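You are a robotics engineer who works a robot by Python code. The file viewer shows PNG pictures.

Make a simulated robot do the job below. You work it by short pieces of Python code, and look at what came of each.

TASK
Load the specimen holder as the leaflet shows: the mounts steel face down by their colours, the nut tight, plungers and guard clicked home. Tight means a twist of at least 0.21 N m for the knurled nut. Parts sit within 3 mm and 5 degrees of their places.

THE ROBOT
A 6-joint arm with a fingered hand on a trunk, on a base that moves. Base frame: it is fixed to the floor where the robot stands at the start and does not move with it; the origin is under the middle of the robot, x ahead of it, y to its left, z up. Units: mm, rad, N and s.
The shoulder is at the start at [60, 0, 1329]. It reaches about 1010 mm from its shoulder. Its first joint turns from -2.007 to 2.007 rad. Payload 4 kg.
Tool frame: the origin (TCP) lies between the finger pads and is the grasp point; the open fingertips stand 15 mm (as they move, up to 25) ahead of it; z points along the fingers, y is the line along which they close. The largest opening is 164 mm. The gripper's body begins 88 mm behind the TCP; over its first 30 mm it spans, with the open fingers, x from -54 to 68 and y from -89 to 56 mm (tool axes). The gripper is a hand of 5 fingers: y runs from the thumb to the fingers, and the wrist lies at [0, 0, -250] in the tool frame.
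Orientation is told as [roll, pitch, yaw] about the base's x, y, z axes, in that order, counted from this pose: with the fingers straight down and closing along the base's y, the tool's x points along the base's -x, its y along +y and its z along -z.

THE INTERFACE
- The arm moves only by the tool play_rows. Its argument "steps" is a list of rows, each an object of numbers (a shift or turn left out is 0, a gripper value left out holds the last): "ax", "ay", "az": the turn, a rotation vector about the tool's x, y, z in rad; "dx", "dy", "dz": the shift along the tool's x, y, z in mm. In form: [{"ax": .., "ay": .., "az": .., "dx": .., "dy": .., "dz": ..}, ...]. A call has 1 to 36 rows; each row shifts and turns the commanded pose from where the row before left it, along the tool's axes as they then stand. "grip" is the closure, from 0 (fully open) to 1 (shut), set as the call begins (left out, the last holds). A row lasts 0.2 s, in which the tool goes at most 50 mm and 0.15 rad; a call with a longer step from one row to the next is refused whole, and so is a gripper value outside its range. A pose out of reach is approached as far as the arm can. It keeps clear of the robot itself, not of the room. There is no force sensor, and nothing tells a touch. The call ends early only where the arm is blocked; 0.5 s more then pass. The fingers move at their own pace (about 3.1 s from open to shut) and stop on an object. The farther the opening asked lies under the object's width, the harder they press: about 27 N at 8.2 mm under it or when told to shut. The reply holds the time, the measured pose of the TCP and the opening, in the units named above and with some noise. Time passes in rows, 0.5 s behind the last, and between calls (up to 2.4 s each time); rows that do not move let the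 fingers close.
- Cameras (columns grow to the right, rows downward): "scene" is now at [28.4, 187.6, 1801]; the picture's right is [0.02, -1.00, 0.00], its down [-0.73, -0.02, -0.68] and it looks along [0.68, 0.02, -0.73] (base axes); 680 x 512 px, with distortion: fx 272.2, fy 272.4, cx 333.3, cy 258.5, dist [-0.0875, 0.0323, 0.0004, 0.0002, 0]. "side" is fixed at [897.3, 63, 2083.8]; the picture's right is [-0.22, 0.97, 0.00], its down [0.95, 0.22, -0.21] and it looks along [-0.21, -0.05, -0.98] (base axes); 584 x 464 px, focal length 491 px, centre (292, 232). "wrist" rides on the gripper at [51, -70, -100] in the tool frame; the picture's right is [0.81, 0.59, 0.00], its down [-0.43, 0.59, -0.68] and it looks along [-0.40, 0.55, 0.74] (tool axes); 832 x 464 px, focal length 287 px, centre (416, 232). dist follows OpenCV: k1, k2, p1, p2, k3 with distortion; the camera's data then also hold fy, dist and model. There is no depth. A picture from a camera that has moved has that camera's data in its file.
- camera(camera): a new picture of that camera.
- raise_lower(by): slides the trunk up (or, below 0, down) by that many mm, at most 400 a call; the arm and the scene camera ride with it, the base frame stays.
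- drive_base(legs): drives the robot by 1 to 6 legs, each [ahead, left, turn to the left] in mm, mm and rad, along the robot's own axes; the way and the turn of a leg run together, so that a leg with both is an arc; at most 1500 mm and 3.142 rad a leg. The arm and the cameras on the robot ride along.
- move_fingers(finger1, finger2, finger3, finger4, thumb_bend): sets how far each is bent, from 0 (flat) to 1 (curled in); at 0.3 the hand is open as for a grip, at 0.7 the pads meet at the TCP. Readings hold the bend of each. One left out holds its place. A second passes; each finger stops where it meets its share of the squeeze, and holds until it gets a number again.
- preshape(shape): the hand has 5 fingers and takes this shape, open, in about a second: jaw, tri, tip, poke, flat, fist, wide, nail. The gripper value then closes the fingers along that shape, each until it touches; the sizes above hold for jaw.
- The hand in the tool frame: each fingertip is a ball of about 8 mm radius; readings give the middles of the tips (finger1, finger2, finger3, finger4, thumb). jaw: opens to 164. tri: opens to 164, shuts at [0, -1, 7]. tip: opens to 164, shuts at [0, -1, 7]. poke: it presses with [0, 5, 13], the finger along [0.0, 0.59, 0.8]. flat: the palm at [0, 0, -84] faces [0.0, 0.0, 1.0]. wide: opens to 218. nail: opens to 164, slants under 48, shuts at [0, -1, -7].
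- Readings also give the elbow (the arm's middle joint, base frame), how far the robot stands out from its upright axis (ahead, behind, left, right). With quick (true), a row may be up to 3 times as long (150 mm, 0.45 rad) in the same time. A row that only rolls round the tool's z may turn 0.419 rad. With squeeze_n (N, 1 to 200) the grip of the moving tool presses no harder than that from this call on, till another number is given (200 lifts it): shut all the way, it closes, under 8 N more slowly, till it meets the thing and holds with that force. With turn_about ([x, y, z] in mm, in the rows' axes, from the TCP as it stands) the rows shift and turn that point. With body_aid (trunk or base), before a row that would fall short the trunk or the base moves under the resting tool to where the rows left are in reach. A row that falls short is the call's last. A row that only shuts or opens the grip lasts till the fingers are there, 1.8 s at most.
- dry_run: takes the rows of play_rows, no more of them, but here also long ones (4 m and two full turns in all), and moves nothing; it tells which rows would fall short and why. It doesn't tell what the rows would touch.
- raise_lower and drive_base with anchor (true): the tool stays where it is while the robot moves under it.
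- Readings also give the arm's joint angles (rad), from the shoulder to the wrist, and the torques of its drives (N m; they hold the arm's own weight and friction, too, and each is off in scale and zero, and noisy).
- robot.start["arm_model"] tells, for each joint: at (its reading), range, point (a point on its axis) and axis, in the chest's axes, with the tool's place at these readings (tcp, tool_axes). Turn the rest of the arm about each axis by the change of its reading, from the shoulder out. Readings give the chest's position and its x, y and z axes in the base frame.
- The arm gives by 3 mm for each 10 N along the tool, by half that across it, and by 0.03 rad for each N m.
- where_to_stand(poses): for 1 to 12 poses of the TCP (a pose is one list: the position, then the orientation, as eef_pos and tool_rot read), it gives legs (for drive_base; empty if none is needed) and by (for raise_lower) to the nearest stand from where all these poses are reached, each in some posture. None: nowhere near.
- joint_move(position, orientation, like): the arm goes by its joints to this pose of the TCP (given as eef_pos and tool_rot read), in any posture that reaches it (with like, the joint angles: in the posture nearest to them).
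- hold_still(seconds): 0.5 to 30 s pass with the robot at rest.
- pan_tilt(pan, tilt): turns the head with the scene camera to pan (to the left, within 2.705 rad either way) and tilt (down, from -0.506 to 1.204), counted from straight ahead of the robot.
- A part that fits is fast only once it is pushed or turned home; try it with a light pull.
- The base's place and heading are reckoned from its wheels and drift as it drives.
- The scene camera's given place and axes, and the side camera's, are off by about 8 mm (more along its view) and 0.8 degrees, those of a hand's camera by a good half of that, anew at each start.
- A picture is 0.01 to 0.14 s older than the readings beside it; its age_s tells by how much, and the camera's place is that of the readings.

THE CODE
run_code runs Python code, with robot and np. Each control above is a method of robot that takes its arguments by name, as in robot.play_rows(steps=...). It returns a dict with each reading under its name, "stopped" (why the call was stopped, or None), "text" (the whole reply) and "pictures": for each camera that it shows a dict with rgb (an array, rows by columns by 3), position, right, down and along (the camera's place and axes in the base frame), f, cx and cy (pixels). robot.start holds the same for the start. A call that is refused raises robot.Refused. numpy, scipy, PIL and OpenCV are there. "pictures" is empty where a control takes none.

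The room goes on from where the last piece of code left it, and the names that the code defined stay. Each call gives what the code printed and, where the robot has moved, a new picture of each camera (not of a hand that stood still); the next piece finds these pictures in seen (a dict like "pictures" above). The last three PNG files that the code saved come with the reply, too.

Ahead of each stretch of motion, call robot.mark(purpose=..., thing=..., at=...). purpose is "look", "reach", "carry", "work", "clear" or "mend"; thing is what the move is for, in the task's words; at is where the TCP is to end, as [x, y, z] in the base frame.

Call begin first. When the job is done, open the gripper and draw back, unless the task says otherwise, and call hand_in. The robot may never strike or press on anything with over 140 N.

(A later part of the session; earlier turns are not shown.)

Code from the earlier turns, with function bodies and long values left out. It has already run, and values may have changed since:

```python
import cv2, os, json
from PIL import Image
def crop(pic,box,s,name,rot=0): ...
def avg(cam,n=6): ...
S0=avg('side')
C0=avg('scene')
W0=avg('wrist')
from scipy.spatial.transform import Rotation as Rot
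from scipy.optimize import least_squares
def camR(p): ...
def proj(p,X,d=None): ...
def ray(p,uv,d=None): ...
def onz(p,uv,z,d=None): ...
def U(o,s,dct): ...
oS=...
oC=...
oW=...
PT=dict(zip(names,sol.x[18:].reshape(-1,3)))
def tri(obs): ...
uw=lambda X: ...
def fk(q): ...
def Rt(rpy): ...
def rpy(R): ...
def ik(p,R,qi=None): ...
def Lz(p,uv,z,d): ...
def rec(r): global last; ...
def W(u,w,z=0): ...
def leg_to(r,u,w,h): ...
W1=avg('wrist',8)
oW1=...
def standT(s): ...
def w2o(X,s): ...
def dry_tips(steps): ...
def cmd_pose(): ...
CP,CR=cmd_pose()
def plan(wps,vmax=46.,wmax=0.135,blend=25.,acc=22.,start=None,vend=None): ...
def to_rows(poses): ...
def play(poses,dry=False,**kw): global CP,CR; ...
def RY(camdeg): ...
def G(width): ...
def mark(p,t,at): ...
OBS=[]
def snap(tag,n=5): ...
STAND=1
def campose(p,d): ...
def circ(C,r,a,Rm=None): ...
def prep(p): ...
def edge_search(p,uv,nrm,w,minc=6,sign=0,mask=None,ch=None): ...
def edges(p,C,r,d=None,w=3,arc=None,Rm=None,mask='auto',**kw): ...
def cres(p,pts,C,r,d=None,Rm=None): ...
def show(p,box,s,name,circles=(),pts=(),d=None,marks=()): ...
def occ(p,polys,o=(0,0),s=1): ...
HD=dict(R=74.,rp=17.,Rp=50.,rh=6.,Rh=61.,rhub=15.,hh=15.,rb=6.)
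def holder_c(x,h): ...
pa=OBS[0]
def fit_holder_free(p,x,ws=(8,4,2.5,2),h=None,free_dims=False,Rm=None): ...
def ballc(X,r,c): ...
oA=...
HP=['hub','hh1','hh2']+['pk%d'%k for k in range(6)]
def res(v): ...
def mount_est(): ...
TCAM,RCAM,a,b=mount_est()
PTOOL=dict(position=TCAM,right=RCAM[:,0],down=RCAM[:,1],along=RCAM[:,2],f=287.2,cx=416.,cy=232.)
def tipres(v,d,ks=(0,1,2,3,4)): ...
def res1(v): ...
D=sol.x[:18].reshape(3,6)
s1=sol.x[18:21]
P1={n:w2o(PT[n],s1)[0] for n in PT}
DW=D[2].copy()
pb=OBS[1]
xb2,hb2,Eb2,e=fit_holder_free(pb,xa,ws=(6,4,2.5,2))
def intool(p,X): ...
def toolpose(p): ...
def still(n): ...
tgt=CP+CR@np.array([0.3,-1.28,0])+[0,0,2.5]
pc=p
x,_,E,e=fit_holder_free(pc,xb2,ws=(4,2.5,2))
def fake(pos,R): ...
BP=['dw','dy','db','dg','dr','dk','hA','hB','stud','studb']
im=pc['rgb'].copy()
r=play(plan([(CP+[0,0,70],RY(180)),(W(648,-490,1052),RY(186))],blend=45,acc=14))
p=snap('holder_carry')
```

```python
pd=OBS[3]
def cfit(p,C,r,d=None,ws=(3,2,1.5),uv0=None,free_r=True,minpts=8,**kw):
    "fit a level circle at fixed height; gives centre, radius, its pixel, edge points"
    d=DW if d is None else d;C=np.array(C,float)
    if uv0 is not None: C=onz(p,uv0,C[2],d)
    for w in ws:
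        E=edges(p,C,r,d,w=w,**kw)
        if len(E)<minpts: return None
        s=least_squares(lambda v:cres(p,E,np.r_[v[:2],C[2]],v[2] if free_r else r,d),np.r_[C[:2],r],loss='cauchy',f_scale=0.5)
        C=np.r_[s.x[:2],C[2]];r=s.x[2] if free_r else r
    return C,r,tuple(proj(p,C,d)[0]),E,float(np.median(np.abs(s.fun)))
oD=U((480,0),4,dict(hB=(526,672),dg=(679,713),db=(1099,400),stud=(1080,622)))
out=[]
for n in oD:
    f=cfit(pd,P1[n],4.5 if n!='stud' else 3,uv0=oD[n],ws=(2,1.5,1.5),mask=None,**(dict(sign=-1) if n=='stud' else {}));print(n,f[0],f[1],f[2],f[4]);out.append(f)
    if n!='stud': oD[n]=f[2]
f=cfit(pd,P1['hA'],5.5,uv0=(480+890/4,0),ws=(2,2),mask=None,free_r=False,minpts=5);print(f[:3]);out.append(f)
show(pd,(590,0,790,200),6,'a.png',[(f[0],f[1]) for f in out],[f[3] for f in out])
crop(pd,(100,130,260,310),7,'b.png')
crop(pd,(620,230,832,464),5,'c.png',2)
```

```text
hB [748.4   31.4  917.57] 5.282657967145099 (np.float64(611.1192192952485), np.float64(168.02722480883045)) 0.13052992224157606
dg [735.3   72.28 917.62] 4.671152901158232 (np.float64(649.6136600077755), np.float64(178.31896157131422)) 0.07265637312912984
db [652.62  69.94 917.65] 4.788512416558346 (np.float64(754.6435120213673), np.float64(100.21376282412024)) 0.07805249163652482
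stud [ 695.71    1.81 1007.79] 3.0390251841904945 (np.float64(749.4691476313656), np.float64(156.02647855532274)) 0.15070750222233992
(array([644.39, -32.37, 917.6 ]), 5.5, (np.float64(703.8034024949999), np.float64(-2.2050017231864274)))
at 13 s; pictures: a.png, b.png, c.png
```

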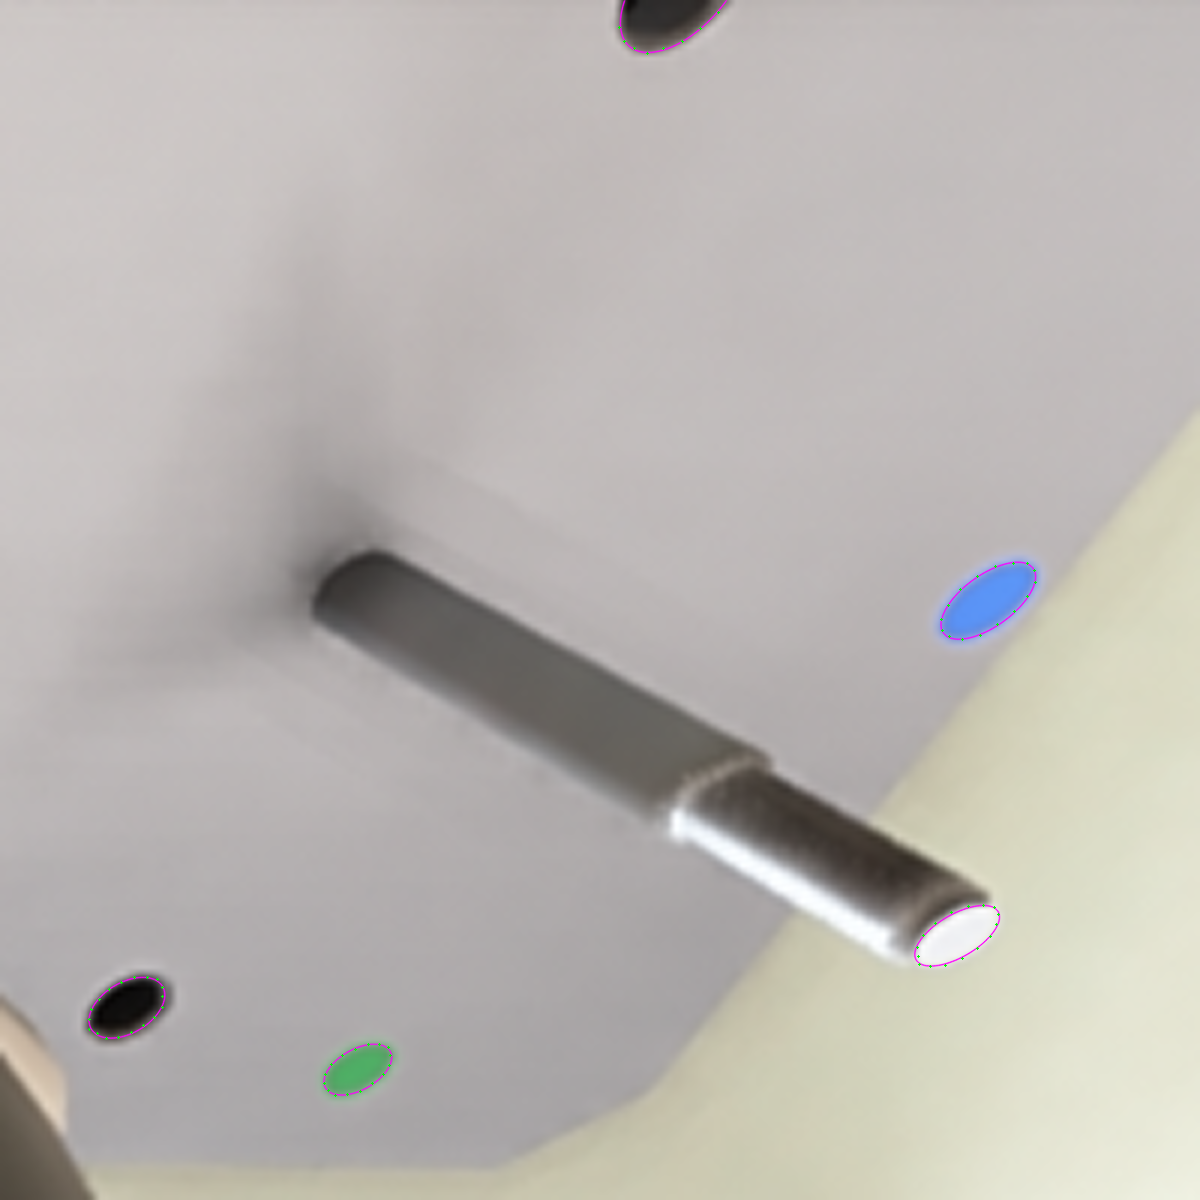

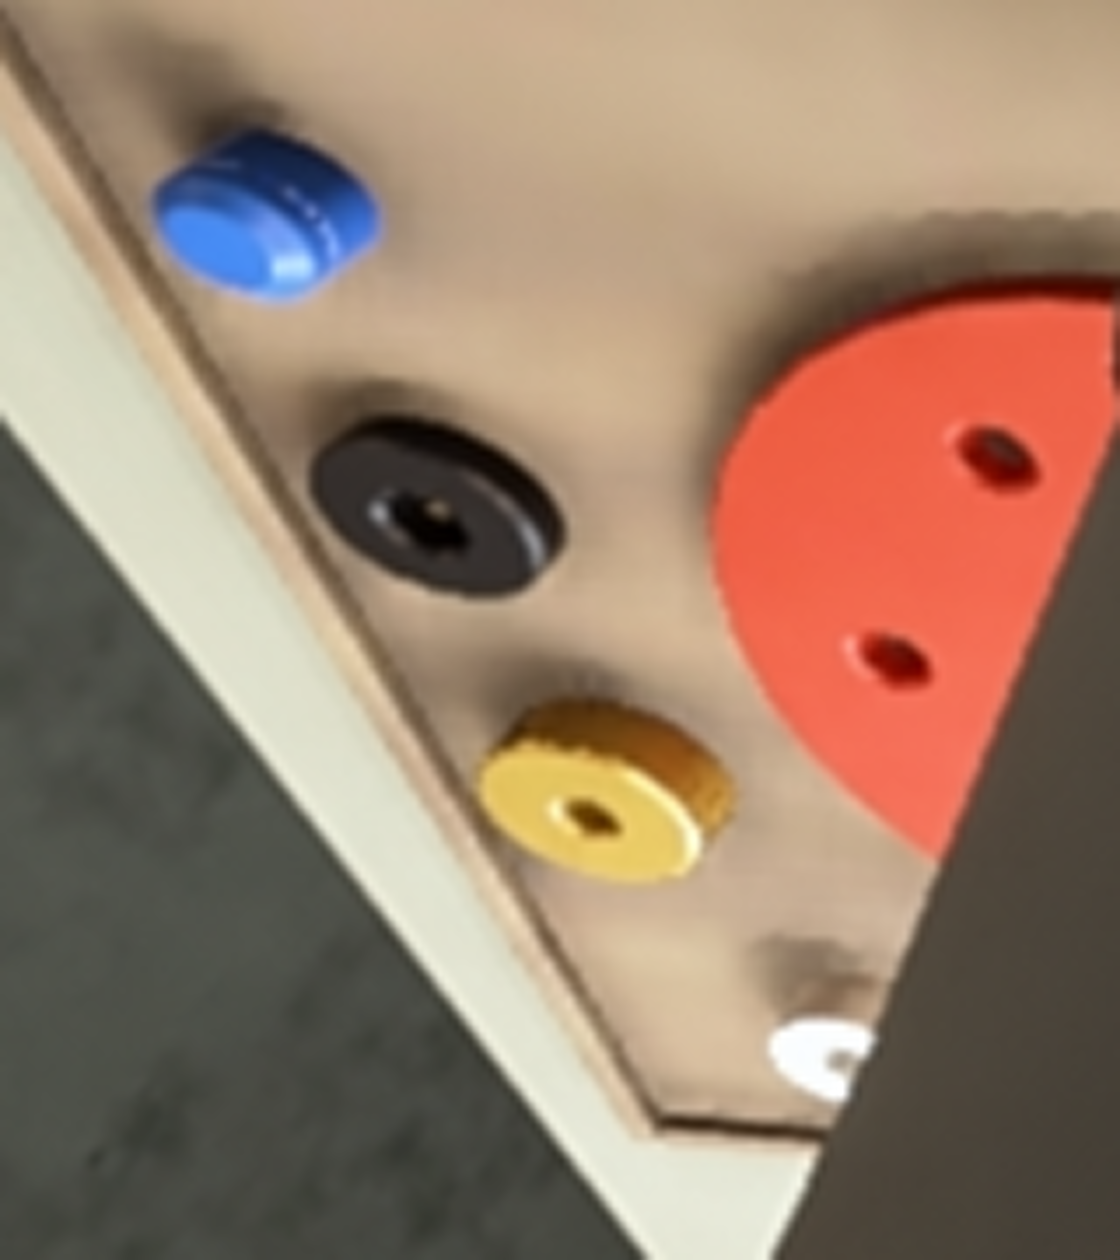

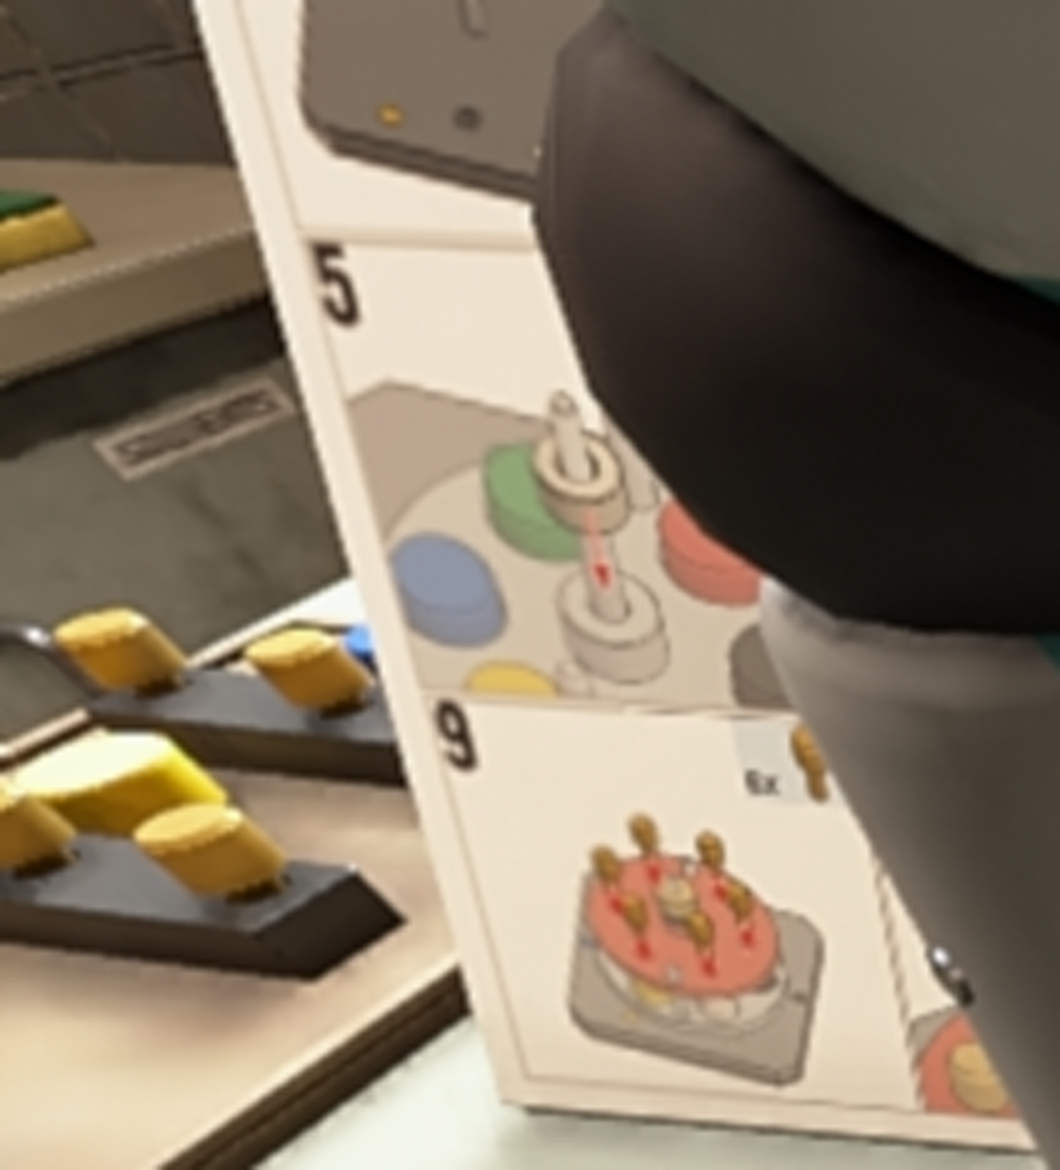

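```python
from scipy.sparse import lil_matrix
DOTA=dict(dr=-30,dg=30,db=90,dy=150,dw=210,dk=270)
PAR=dict(plate=np.r_[PT['studb'],np.arctan2(*(PT['hB']-PT['hA'])[1::-1])],dims=np.array([82.,61.,50.,90.5,14.2,11.]),
 hold0=np.r_[PT['hub'][:2],PT['hh1'][2],0.404],red0=np.r_[PT['rhub'][:2],PT['rh1'][2],0.404],DS=D[0].copy(),DC=D[1].copy(),DW=D[2].copy(),s1=s1.copy())
def pol(x,deg,r,dz=0): a=x[3]+np.radians(deg);return np.array([x[0]+r*np.cos(a),x[1]+r*np.sin(a),x[2]+dz])
def point(n,P):
    d=P['dims']
    if n in DOTA: return pol(P['plate'],DOTA[n],d[0])
    if n=='hB': return pol(P['plate'],0,d[1])
    if n=='hA': return pol(P['plate'],180,d[1])
    if n=='stud': return pol(P['plate'],0,0,d[3])
    if n=='studb': return pol(P['plate'],0,0)
    k,_,m=n.rpartition('.')
    if not k and (n in HP): k,m='hold0',n
    if not k and n[:2] in('rh','rp'): k,m='red0',n
    if k:
        x=P[k]
        if m=='hub': return pol(x,0,0,d[4])
        if m=='rhub': return pol(x,0,0,d[5])
        if m in('hh1','rh1'): return pol(x,180,d[1])
        if m in('hh2','rh2'): return pol(x,0,d[1])
        return pol(x,30+60*int(m[2]),d[2])
    return P[n]
VIEWS=[]
def addview(p,cam,stand,obs):
    for v in VIEWS:
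        if v['p'] is p: v['obs'].update(obs);break
    else:
        v=dict(p=p,cam=cam,stand=stand,obs=dict(obs),nz=None);VIEWS.append(v)
        if cam=='DW': v['nz']='nz%d'%len(VIEWS);PAR[v['nz']]=np.zeros(6)
    if stand and 's%d'%stand not in PAR: PAR['s%d'%stand]=PAR['s%d'%(stand-1)].copy()
    p['view']=v
    for n,o in obs.items():
        try: point(n,PAR)
        except KeyError: PAR[n]=PT[n].copy()
def sg(o,s): return {n:(v[0],v[1],s) for n,v in o.items()}
def vres(v,P):
    ns=list(v['obs']);X=np.array([point(n,P) for n in ns]);o=np.array([v['obs'][n] for n in ns])
    if v['stand']: X=w2o(X,P['s%d'%v['stand']])
    d=P[v['cam']]+(P[v['nz']] if v['nz'] else 0)
    r=((proj(v['p'],X,d)-o[:,:2])/o[:,2:]).ravel()
    if v['nz']: r=np.r_[r,P[v['nz']][:3]/NZ[0],P[v['nz']][3:]/NZ[1]]
    return r
NZ=[0.6,0.0015]
GROUPS=[['mr','mg','mw','mk','my','mb'],['p1','p2','p3','p4','p5','p6'],['tl1','tl2','tl3','tr1','tr3'],['pin1','pin2']]
def priors(P):
    r=[P['DS'][:3]/8,P['DS'][3:]/.012,P['DC'][:3]/8,P['DC'][3:]/.012,P['DW'][:3]/4.4,P['DW'][3:]/.0066,[(P['DW'][0]+3.8+P['DW'][4]*150)/0.4]]
    for g in GROUPS:
        z=np.array([P[n][2] for n in g]);r.append((z-z.mean())/0.2)
    return np.concatenate(r)
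class Spy(dict):
    def __getitem__(s,k): s.used.add(k);return dict.__getitem__(s,k)
def solve(verbose=True,views=None,free=None):
    global DW
    blocks=[(lambda P,v=v:vres(v,P)) for v in (VIEWS if views is None else views)]+[priors]
    keys=list(PAR) if free is None else free;off=np.cumsum([0]+[len(PAR[k]) for k in keys]);sl={k:slice(off[i],off[i+1]) for i,k in enumerate(keys)}
    unp=lambda x:{**PAR,**{k:x[sl[k]] for k in keys}}
    deps=[]
    for b in blocks:
        S=Spy(PAR);S.used=set();b(S);deps.append([k for k in S.used if k in sl])
    def f(x):
        P=unp(x);return np.concatenate([b(P) for b in blocks])
    def J(x):
        x=x.copy();P=unp(x);out=[]
        for b,dp in zip(blocks,deps):
            r0=b(P);Jb=np.zeros((len(r0),len(x)))
            for k in dp:
                for i in range(sl[k].start,sl[k].stop):
                    x[i]+=1e-5;Jb[:,i]=(b(P)-r0)/1e-5;x[i]-=1e-5
            out.append(Jb)
        return np.vstack(out)
    x=np.concatenate([PAR[k] for k in keys])
    for it in range(12):
        r=f(x);w=(1+(r/1.5)**2)**-0.5 if it>1 else (1+(r/6)**2)**-0.25;A=J(x)*w[:,None];H=A.T@A+1e-6*np.eye(len(x));dx=-np.linalg.solve(H,A.T@(r*w));x=x+dx
        if it>3 and np.abs(dx).max()<0.01: break
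    PAR.update({k:v.copy() for k,v in unp(x).items()});DW=PAR['DW'].copy()
    sd=np.sqrt(np.diag(np.linalg.inv(H)));global SD;SD={k:sd[sl[k]] for k in keys}
    if verbose:
        print('rms',np.sqrt(np.mean(f(x)**2)),'it',it,'DW',DW[:3],DW[3:]*1000,'sd',SD.get('DW',np.zeros(6))[:3],'cam',campose(PTOOL,DW)[0]);print('dims',PAR['dims'])
def dview(p): return PAR['DW']+PAR[p['view']['nz']]
def here(n,stand=None): return w2o(point(n,PAR),PAR['s%d'%(STAND if stand is None else stand)])[0]
def report(p):
    v=p['view'];r=vres(v,PAR)
    print(p.get('tag'),{n:tuple(np.round(r[2*i:2*i+2]*v['obs'][n][2],1).tolist()) for i,n in enumerate(v['obs'])},(PAR[v['nz']][:3],PAR[v['nz']][3:]*1000) if v['nz'] else '')
def refine(p,o,d,stand,rad,s=0.12,**kw):
    out={}
    for n,r in rad.items():
        X=point(n,PAR)
        if stand: X=w2o(X,PAR['s%d'%stand])[0]
        f=cfit(p,X,r,d,uv0=o.get(n),ws=(1.5,1.2),mask=None,**kw)
        if f and f[4]<0.3: out[n]=(*f[2],s)
    return out
RD={**{n:4.8 for n in DOTA},'hA':5.3,'hB':5.3}
addview(S0,'DS',0,sg(oS,0.35));addview(C0,'DC',0,sg(oC,0.35));addview(W0,'DW',0,sg(oW,0.4));addview(W1,'DW',1,sg(oW1,0.4));addview(pa,'DW',1,sg(oA,0.4))
addview(S0,'DS',0,refine(S0,oS,D[0],0,RD));addview(W0,'DW',0,refine(W0,oW,DW,0,RD));addview(W1,'DW',1,refine(W1,oW1,DW,1,RD));addview(pa,'DW',1,refine(pa,oA,DW,1,dict(dk=4.8,dr=4.8)))
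addview(W1,'DW',1,{n:(*oW1[n],0.15) for n in HP});addview(pa,'DW',1,{n:(*oA[n],0.25) for n in HP})
oR1=U((280,110),5,dict(rp0=(445,690),rp1=(574,685),rp2=(630,600),rp3=(548,509),rp4=(402,515),rp5=(357,610)))
addview(W1,'DW',1,refine(W1,{**oW1,**oR1},DW,1,{n:5 for n in list(oR1)+['rh1','rh2','rhub']}))
oR2=U((200,0),3,dict(rp2=(815,872),rp1=(860,947),rp0=(769,1004),rp4=(577,936)))
addview(pa,'DW',1,refine(pa,{**oA,**oR2},DW,1,{n:5.5 for n in list(oR2)+['rh1']},s=0.2))
addview(pd,'DW',1,{n:(*f[2],s) for n,f,s in zip(['hB','dg','db','stud','hA'],out,[.2,.12,.12,.3,.5])})
addview(pd,'DW',1,sg(U((100,130),7,dict(rp4=(993,458),rp5=(890,660),nut=(588,817),wash=(422,518),spc=(845,1058),cap=(215,245))),0.4))
L=holder_c(xb2,HD);addview(pb,'DW',1,{n:(*proj(pb,L[i][0],DW)[0],0.4) for n,i in zip(HP,[2,4,3,5,6,7,8,9,10])})
solve()
for v in VIEWS[2:]: report(v['p'])
print(here('stud'),here('studb'),np.degrees(PAR['plate'][3]-PAR['s1'][2]),PAR['s1'])
```

```text
rms 6.699659634081775 it 11 DW [-4.21  1.51  1.3 ] [-6.8   0.91 -0.92] sd [0.57 2.74 2.76] cam [  45.25  -70.93 -101.12]
dims [82.07 60.86 49.92 91.3  14.11 11.88]
None {'dw': (0.1, 0.1), 'dy': (0.0, -0.0), 'db': (0.1, -0.1), 'dg': (-0.1, -0.0), 'dr': (-0.1, -0.0), 'dk': (0.0, -0.1), 'hA': (-0.0, 0.1), 'hB': (-0.2, 0.1), 'stud': (0.0, 0.0), 'studb': (-0.0, 0.5), 'mr': (-0.0, -0.0), 'mg': (0.0, -0.2), 'mw': (-0.0, -0.0), 'mk': (0.1, 0.2), 'my': (0.2, -0.4), 'p1': (0.2, -0.5), 'p3': (0.2, 0.3), 'p4': (0.1, -0.4), 'p5': (0.0, 0.2), 'p6': (0.2, 0.2), 'tl1': (-0.0, 0.7)} (array([-0.01,  0.08, -0.2 ]), array([-0.17,  0.08,  0.06]))
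None {'hub': (-0.1, -0.0), 'hh1': (-0.0, 0.1), 'hh2': (0.0, -0.1), 'rhub': (0.0, 0.0), 'rh1': (-0.0, 0.0), 'rh2': (-0.1, -0.0), 'cap': (0.1, -0.0), 'wash': (0.1, 0.1), 'nut': (0.1, 0.2), 'spc': (0.2, 0.0), 'pin1': (-0.2, -0.2), 'pin2': (-0.7, 0.1), 'dk': (-0.1, -0.1), 'dr': (0.1, -0.1), 'hB': (0.3, 0.0), 'dg': (-0.0, 0.1), 'db': (-0.2, -0.1), 'hA': (0.5, 0.1), 'dw': (-0.0, -0.0), 'stud': (1.1, 1.2), 'studb': (-0.3, -0.4), 'pk0': (-0.0, -0.1), 'pk1': (0.0, -0.0), 'pk2': (0.0, 0.0), 'pk3': (0.0, 0.0), 'pk4': (-0.0, 0.0), 'pk5': (-0.0, -0.0), 'rp0': (-0.0, 0.1), 'rp1': (0.0, 0.0), 'rp2': (-0.1, 0.0), 'rp3': (-0.0, 0.0), 'rp4': (0.1, 0.1), 'rp5': (0.0, -0.1)} (array([-0.18,  0.42,  1.05]), array([-1.66, -0.61, -0.61]))
holder_above {'rh1': (-0.0, -0.0), 'spc': (-0.3, -0.1), 'nut': (0.0, 0.1), 'wash': (-0.0, -0.7), 'rhub': (-2.1, -0.0), 'dk': (-0.1, 0.0), 'dr': (0.1, -0.0), 'hub': (0.0, 0.1), 'hh1': (-0.0, -0.0), 'hh2': (0.0, 0.0), 'pk0': (0.0, 0.0), 'pk1': (0.1, 0.0), 'pk2': (0.0, -0.0), 'pk3': (-0.0, -0.0), 'pk4': (-0.0, 0.0), 'pk5': (0.0, 0.0), 'rp2': (-0.0, -0.0), 'rp1': (-0.1, -0.0), 'rp0': (-0.0, -0.1), 'rp4': (0.0, 0.1)} (array([-0.14, -0.14, -0.26]), array([0.82, 0.38, 1.44]))
holder_carry {'hB': (0.3, -0.0), 'dg': (-0.1, -0.0), 'db': (-0.0, 0.0), 'stud': (-0.1, 0.0), 'hA': (0.7, -1.3), 'rp4': (-15.2, 28.8), 'rp5': (31.5, 29.3), 'nut': (-0.1, -0.3), 'wash': (0.0, 0.3), 'spc': (0.2, 0.3), 'cap': (0.1, -0.0)} (array([0.13, 0.17, 0.8 ]), array([-0.07, -0.15, -0.58]))
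holder_grasp_pose {'hub': (-0.0, -0.1), 'hh1': (-0.0, 0.0), 'hh2': (0.0, -0.0), 'pk0': (0.0, 0.1), 'pk1': (0.1, 0.1), 'pk2': (0.0, -0.0), 'pk3': (-0.1, -0.1), 'pk4': (-0.0, -0.0), 'pk5': (-0.0, -0.0)} (array([-0.49, -0.69, -1.02]), array([ 0.37, -0.16, -0.02]))
[ 697.45   -1.71 1010.76] [697.45  -1.71 919.46] 31.89013391993234 [1.88 2.41 0.01]
at 13 s; pictures: none, as the robot has not moved
```

```python
o=pd['view']['obs'];o['rp3'],o['rp4']=o['rp4'],o.pop('rp5');o.pop('hA');pa['view']['obs'].pop('rhub');W1['view']['obs'].pop('stud')
solve();report(pd)
print(here('stud'),np.degrees(PAR['plate'][3]-PAR['s1'][2]))
def toolview(p):
    q=dict(PTOOL);q['rgb']=p['rgb'];q['occ']=p.get('occ',False);return q
FL=np.diag([1.,-1,-1])
def fit_disc_inhand(p,x,model,ws=(5,3,2,2),sel=None):
    "x: centre (tool), turn about the disc's axis, two tilts; model(x4) gives circles in the disc's own frame (z up)"
    q=toolview(p)
    def cs(x):
        Rm=Rot.from_rotvec([x[4],x[5],0]).as_matrix()@FL@Rot.from_euler('z',x[3]).as_matrix()
        return [(x[:3]+Rm@C,r,Rm) for C,r in model]
    for w in ws:
        E=[edges(q,C,r,w=w,Rm=Rm,**(sel(i) if sel else {})) for i,(C,r,Rm) in enumerate(cs(x))]
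        s=least_squares(lambda v:np.concatenate([cres(q,e,C,r,Rm=Rm) for e,(C,r,Rm) in zip(E,cs(v))]),x,loss='cauchy',f_scale=max(0.4,w/4),x_scale=[1,1,1,.01,.01,.01]);x=s.x
    return x,cs(x),E,np.median(np.abs(s.fun)),q
occ(pd,[[(0,690),(110,560),(200,495),(300,540),(350,595),(560,590),(645,680),(620,750),(545,800),(560,900),(440,1010),(320,1150),(300,1200),(0,1200)],[(1360,680),(1200,520),(1100,520),(1040,555),(890,510),(685,670),(700,750),(790,790),(765,900),(890,1000),(1030,1200),(1360,1200)],[(580,925),(740,925),(740,1200),(580,1200)]],(260,0),4)
for k in HD: HD[k]*=PAR['dims'][1]/61 if HD['Rh']==61 else 1
HD['Rh']=PAR['dims'][1];HD['Rp']=PAR['dims'][2];HD['R']=72.85
hm=holder_c([0,0,0,0],HD)
hsel=lambda i:dict(sign=-1,minc=12,arc=(0,50)) if i==1 else dict(sign=-1 if i==0 else 1,minc=10)
Rt_=toolpose(pc)[1];e=FL@Rt_.T@np.array([np.cos(0.404),np.sin(0.404),0])
xi,cs,E,e,q=fit_disc_inhand(pd,np.array([0.7,-0.5,17.5,np.arctan2(e[1],e[0])+0.01,0,0]),hm,sel=hsel)
print(xi[:3],np.degrees(xi[3:]),e)
show(q,(260,0,600,300),4,'a.png',cs,E)
```

```text
rms 0.5877500463857315 it 7 DW [-4.22  1.38  1.29] [-6.96  0.84 -0.94] sd [0.57 2.73 2.76] cam [  45.3   -71.02 -101.04]
dims [82.11 60.96 49.99 91.36 14.13 11.89]
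holder_carry {'hB': (0.3, 0.0), 'dg': (-0.0, -0.0), 'db': (-0.0, 0.0), 'stud': (-0.0, 0.0), 'rp4': (-0.2, -0.0), 'nut': (-0.0, -0.3), 'wash': (0.1, 0.4), 'spc': (0.2, 0.2), 'cap': (0.1, 0.0), 'rp3': (-0.2, -0.0)} (array([0.06, 0.18, 0.74]), array([-0.19, -0.06, -0.56]))
[ 697.37   -1.64 1010.63] 31.874242638295108
[-0.35  0.3  16.79] [-129.18   -0.45    0.15] 0.28523367585716847
at 13 s; pictures: a.png
```

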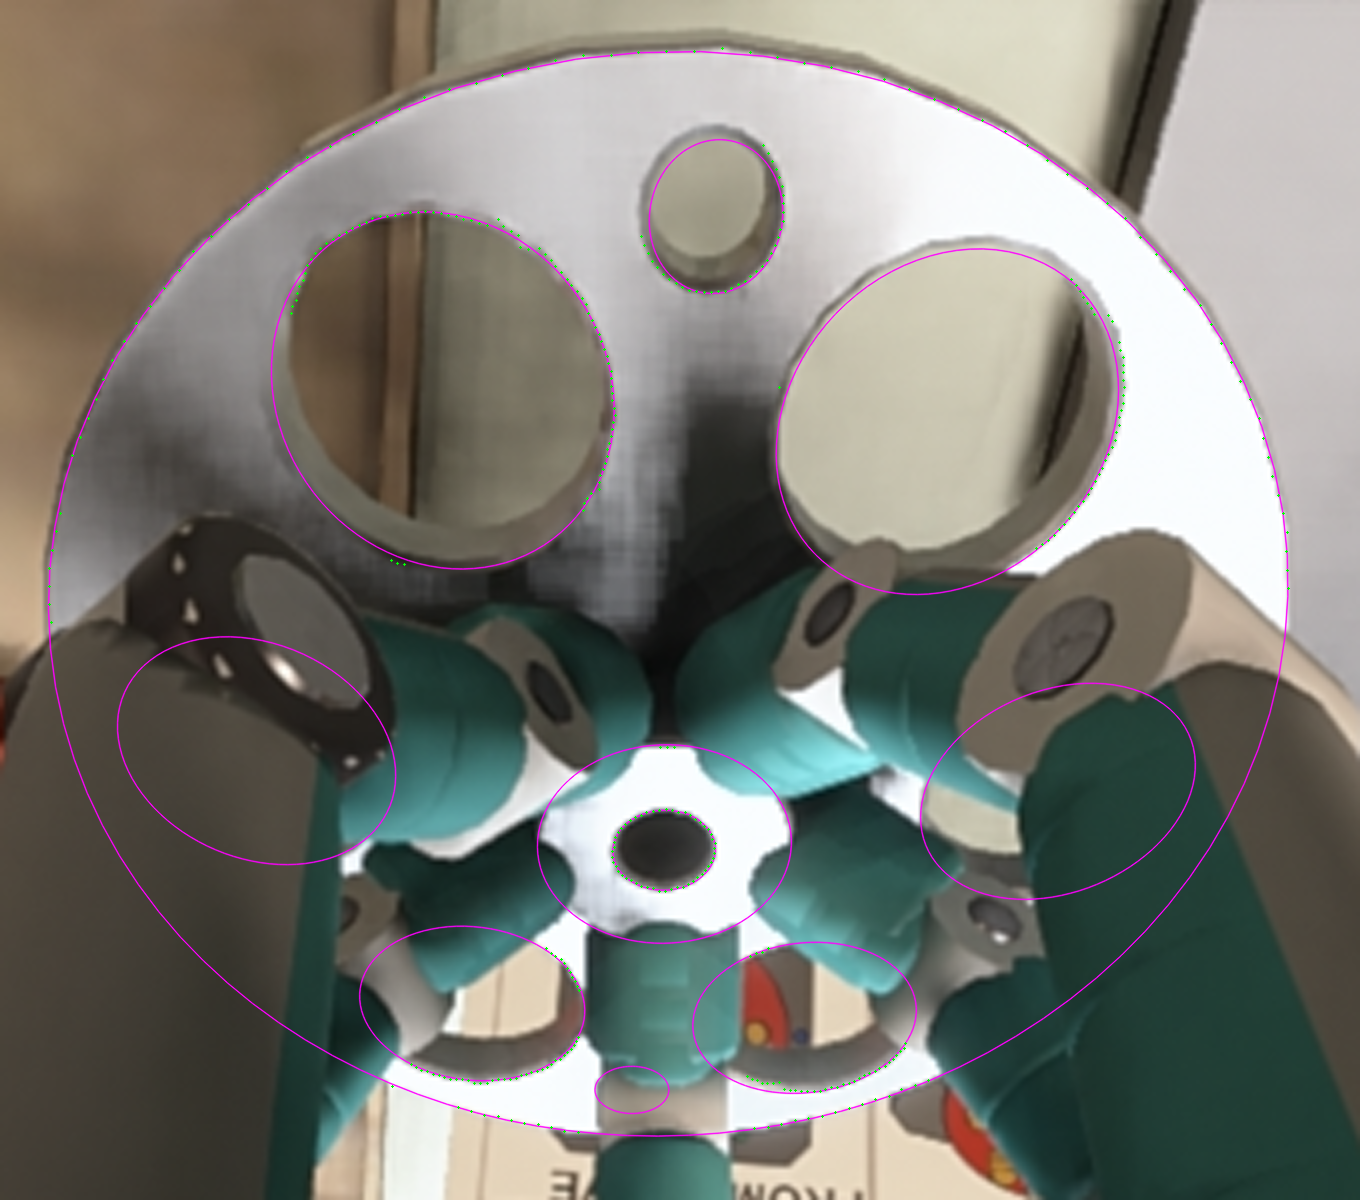

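```python
def part_R(x): return Rot.from_rotvec([x[4],x[5],0]).as_matrix()@FL@Rot.from_euler('z',x[3]).as_matrix()
def pose_for(x,C,yaw):
    R=Rot.from_euler('z',yaw).as_matrix()@part_R(x).T
    return np.array(C)-R@x[:3],R
def plate_here(): return np.r_[here('studb'),PAR['plate'][3]-PAR['s%d'%STAND][2]]
PL=plate_here();print(PL)
pp,RR=pose_for(xi,np.r_[PL[:2],here('stud')[2]+10+6],PL[3]);print(pp,rpy(RR),rpy(CR))
r=play(plan([(pp+[0,0,8]+W(0,-30),RR),(pp,RR)],acc=16))
pe=snap('holder_over_stud');pe['occ']=pd['occ']
o,R=toolpose(pe);print('disc centre',o+R@xi[:3],'want',PL[:2],'axis',(R@part_R(xi))[:,2]*1000)
show(pe,(120,0,760,300),2,'a.png',marks=[here(n) for n in BP])
```

```text
[697.37  -1.64 919.28   0.56]
[ 696.94   -1.67 1043.42] [-0.01 -0.   -0.33] [ 0.    0.   -0.37]
t 14.7 cmd [ 696.94   -1.67 1043.42] err [ 0.16 -1.43 -0.72] rot err mrad [ 2.21 -2.23 -1.32] w 28.7
holder_over_stud 4 cam in cmd [ 50.61 -69.23 -99.47] rot [-0.98 -5.75 -1.76]
disc centre [ 697.28   -0.62 1025.25] want [697.37  -1.64] axis [ -3.75   0.96 999.99]
at 15 s; pictures: scene, wrist, side, a.png
```

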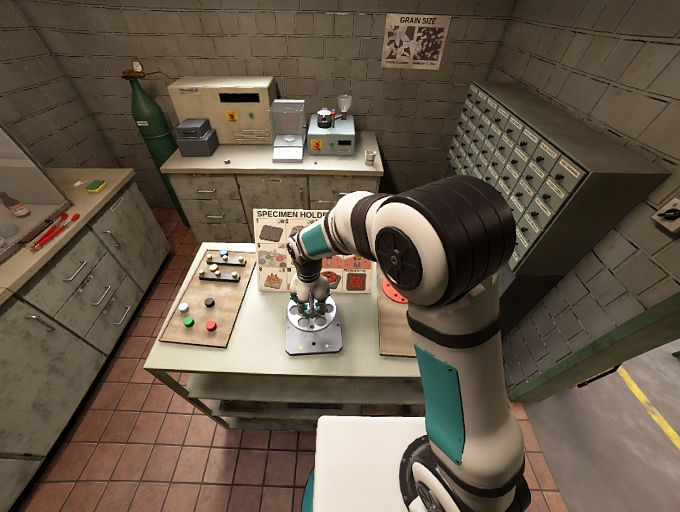

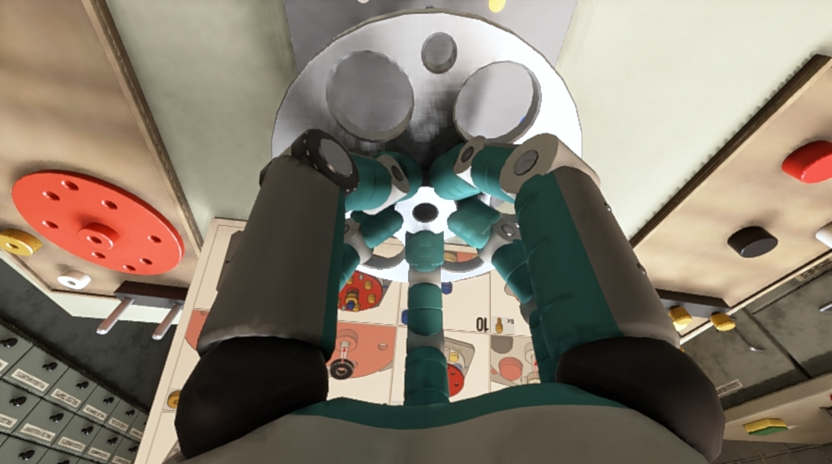

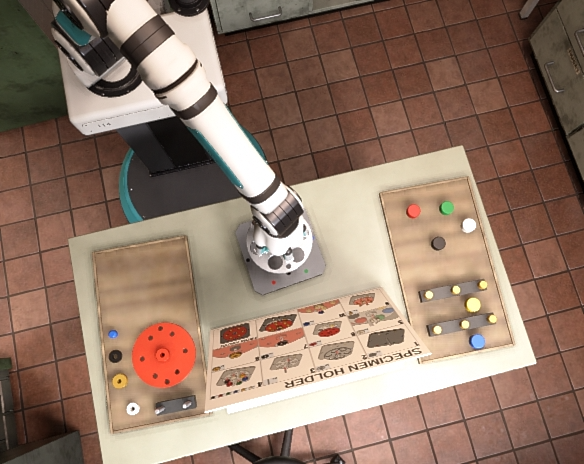

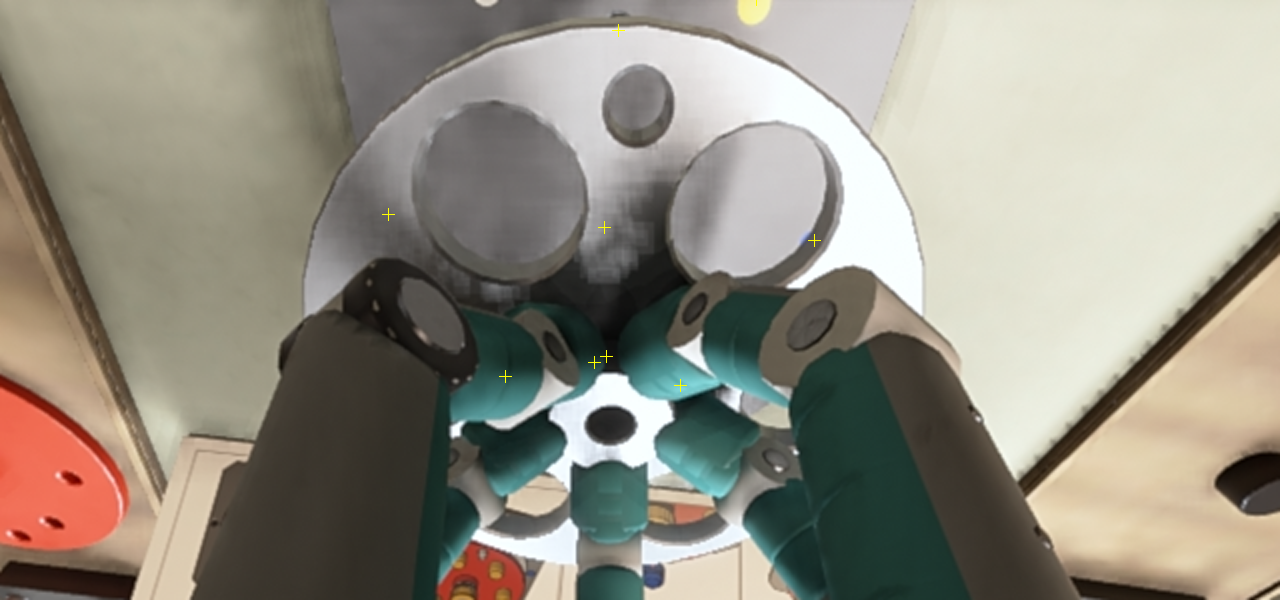

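```python
def autoobs(p,rad,s=0.15,ws=(3,2,1.5),stand=None,**kw):
    out={};fs=[]
    d=dview(p) if 'view' in p else DW
    for n,r in rad.items():
        X=here(n,p['stand']);uv=proj(p,X,d)[0]
        if not(-15<uv[0]<847 and -15<uv[1]<479): continue
        f=cfit(p,X,r,d,ws=ws,free_r=False,minpts=5,**kw)
        if f and f[4]<0.45:
            rp=r*p['f']/np.linalg.norm(p['position']-X);frac=len(f[3])/np.clip(rp*4,16,200)
            out[n]=(*f[2],s*(1 if frac>0.75 else 2 if frac>0.45 else 5));fs.append(f)
    return out,fs
NZ=[1.0,0.002]
o,fs=autoobs(pe,{'dy':4.8,'dw':4.8,**{n:5.6 for n in ['rp0','rp1','rp2','rp3','rp4','rp5','rh1','rh2','rhub']}},mask=None);print(o)
addview(pe,'DW',1,o);solve();report(pe);report(pd)
def truetool(p):
    c,R=campose(p,dview(p));c0,R0_=campose(PTOOL,DW);Rw=R@R0_.T;return c-Rw@c0,Rw
for p in OBS:
    if 'view' in p:
        o_,R=truetool(p);print(p['tag'],'true-cmd',o_-p['CP'],Rot.from_matrix(R@p['CR'].T).as_rotvec()*1000,'pic-cmd',toolpose(p)[0]-p['CP'],'eef-cmd',np.array(p['read']['eef_pos'])-p['CP'])
xi,cs,E,e,q=fit_disc_inhand(pe,xi,hm,sel=hsel,ws=(2,2));print(xi[:3],np.degrees(xi[3:]),e)
o_,R=truetool(pe);print('disc centre',o_+R@xi[:3],'want',plate_here(),'axis',(R@part_R(xi))[:,2]*1000)
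show(pe,(330,0,530,60),6,'a.png',[(f[0],f[1]) for f in fs],[f[3] for f in fs])
show(pe,(0,150,220,350),5,'b.png',[(f[0],f[1]) for f in fs],[f[3] for f in fs])
```

```text
{'dy': (np.float64(497.02530942209734), np.float64(2.638567699345657), 0.3), 'rp0': (np.float64(147.70331626419375), np.float64(261.13118553442524), 0.15), 'rp2': (np.float64(110.6423467927421), np.float64(205.01492985228046), 0.15), 'rp3': (np.float64(52.51093055685982), np.float64(196.20309249246233), 0.15), 'rp4': (np.float64(51.504293584628954), np.float64(224.75543698926765), 0.15), 'rp5': (np.float64(100.67582533313788), np.float64(255.31740325155369), 0.15), 'rh1': (np.float64(70.87011393785832), np.float64(185.36679195674822), 0.15), 'rh2': (np.float64(131.46330176817366), np.float64(267.85432128278353), 0.15)}
rms 0.7619582624793506 it 11 DW [-3.7   1.02  1.22] [-7.39 -1.22  1.71] sd [0.51 2.81 2.83] cam [  45.91  -70.97 -100.85]
dims [82.16 61.11 50.09 91.4  14.16 11.89]
holder_over_stud {'dy': (0.1, -0.1), 'rp0': (-0.7, 0.2), 'rp2': (-0.2, -0.1), 'rp3': (0.1, 0.0), 'rp4': (0.0, 0.0), 'rp5': (-0.9, -0.1), 'rh1': (0.3, 0.4), 'rh2': (-1.0, -0.1)} (array([-0.03, -0.22, -0.63]), array([-1.27, -0.31,  2.09]))
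holder_carry {'hB': (0.2, 0.1), 'dg': (-0.1, -0.1), 'db': (0.0, 0.0), 'stud': (-0.0, 0.0), 'rp4': (-0.2, -0.0), 'nut': (-0.0, -0.4), 'wash': (0.1, 0.3), 'spc': (0.2, 0.2), 'cap': (0.1, 0.0), 'rp3': (-0.3, -0.1)} (array([-0.04,  0.65,  1.47]), array([-0.05,  0.09, -1.09]))
holder_above true-cmd [0.02 0.08 0.47] [-4.86 -0.24  2.94] pic-cmd [0.17 0.21 0.76] eef-cmd [-0.11  0.33  1.8 ]
holder_grasp_pose true-cmd [0.51 0.93 1.9 ] [-5.57 -1.95  4.99] pic-cmd [1.22 1.86 2.1 ] eef-cmd [1.52 1.3  1.8 ]
holder_carry true-cmd [ 0.43  0.77 -0.86] [-4.52 -2.26 -3.  ] pic-cmd [-0.83  0.   -0.21] eef-cmd [-0.39 -0.89  0.5 ]
holder_over_stud true-cmd [-0.5   0.72 -0.96] [ 0.75 -4.11 -0.31] pic-cmd [-0.16  1.03 -1.38] eef-cmd [ 0.16 -1.43 -0.72]
[-0.29  0.3  17.23] [-129.37   -0.27    0.4 ] 0.34589315358992007
disc centre [ 696.89   -0.89 1025.24] want [698.14  -0.8  918.78   0.55] axis [   1.07    0.71 1000.  ]
at 15 s; pictures: a.png, b.png
```

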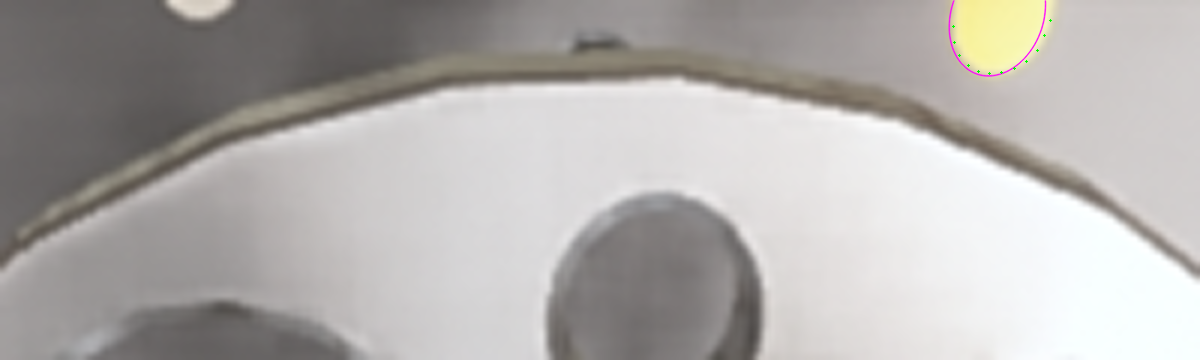

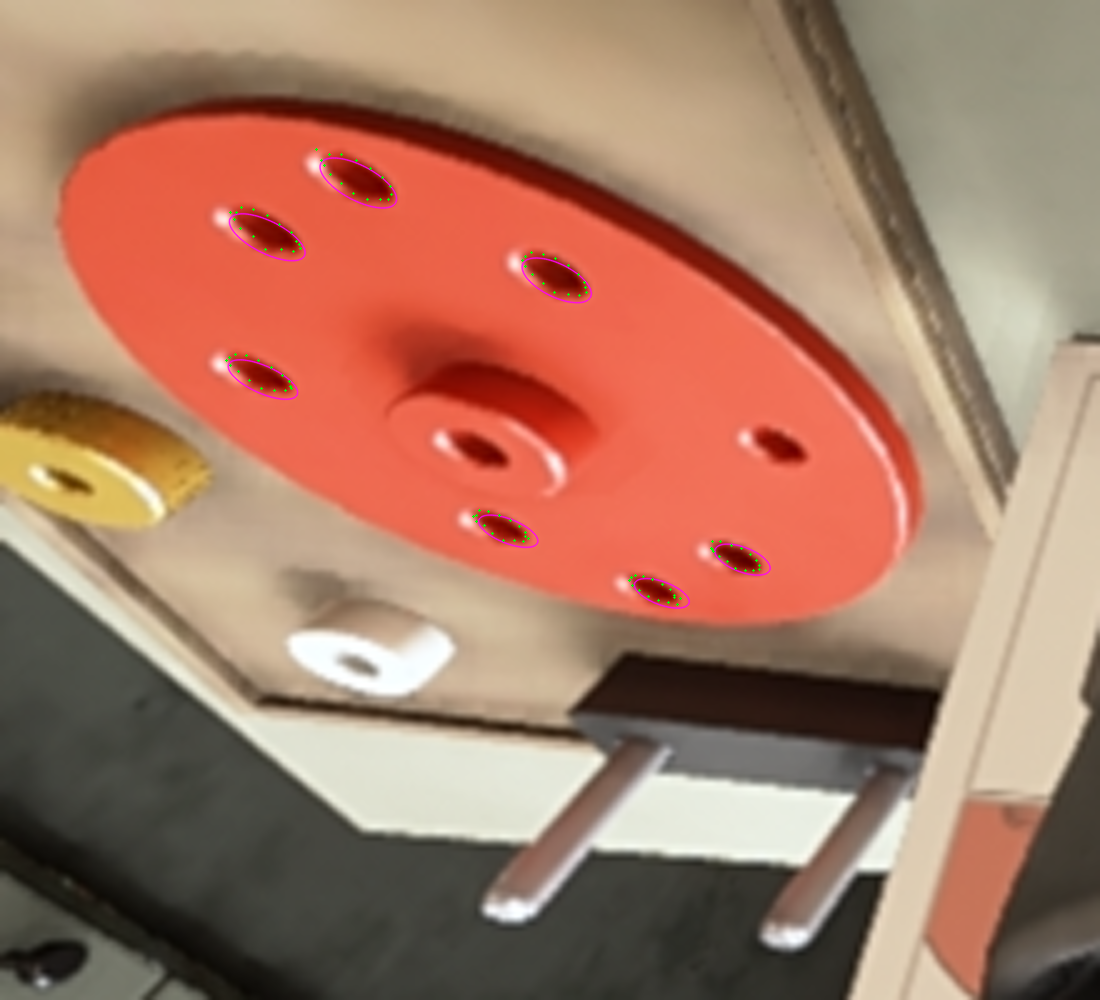

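```python
o=pe['view']['obs']
for n in o:
    if n[0]=='r': o[n]=(o[n][0]-0.4,o[n][1]-0.2,0.6)
solve(False);o_,R=truetool(pe);PL=plate_here();err=PL[:2]-(o_+R@xi[:3])[:2];print(err,PL,np.degrees(PL[3]))
Rp=R@part_R(xi);print('disc yaw',np.degrees(np.arctan2(Rp[1,0],Rp[0,0])))
t1=CP+np.r_[err*0.8,-3];t2=t1+[0,0,-32]
r=play(plan([(t1,CR),(t2,CR)],vmax=7,acc=5,blend=2))
pf=snap('holder_on_stud');pf['occ']=pd['occ'];print(r['joint torques'])
xj,cs,E,e,q=fit_disc_inhand(pf,xi,hm,sel=hsel,ws=(3,2,2));print(xj[:3],np.degrees(xj[3:]),e)
show(pf,(330,0,530,260),5,'a.png',marks=[here(n) for n in BP])
```

```text
[ 1.34 -0.15] [698.21  -1.03 919.07   0.55] 31.709809953534517
disc yaw 31.685691041048784
t 16.6 cmd [ 698.01   -1.79 1008.42] err [-0.61 -0.31 -0.32] rot err mrad [ 2.21 -2.23 -1.32] w 28.2
holder_on_stud 5 cam in cmd [  50.53  -71.52 -100.35] rot [-3.32 -4.8  -0.79]
[1.17, -24.26, 0.9, -10.95, 0.05, 0.21, -0.05]
[-0.27  0.5  17.05] [-129.57   -0.53    0.75] 0.3755882370304547
at 17 s; pictures: scene, wrist, side, a.png
```

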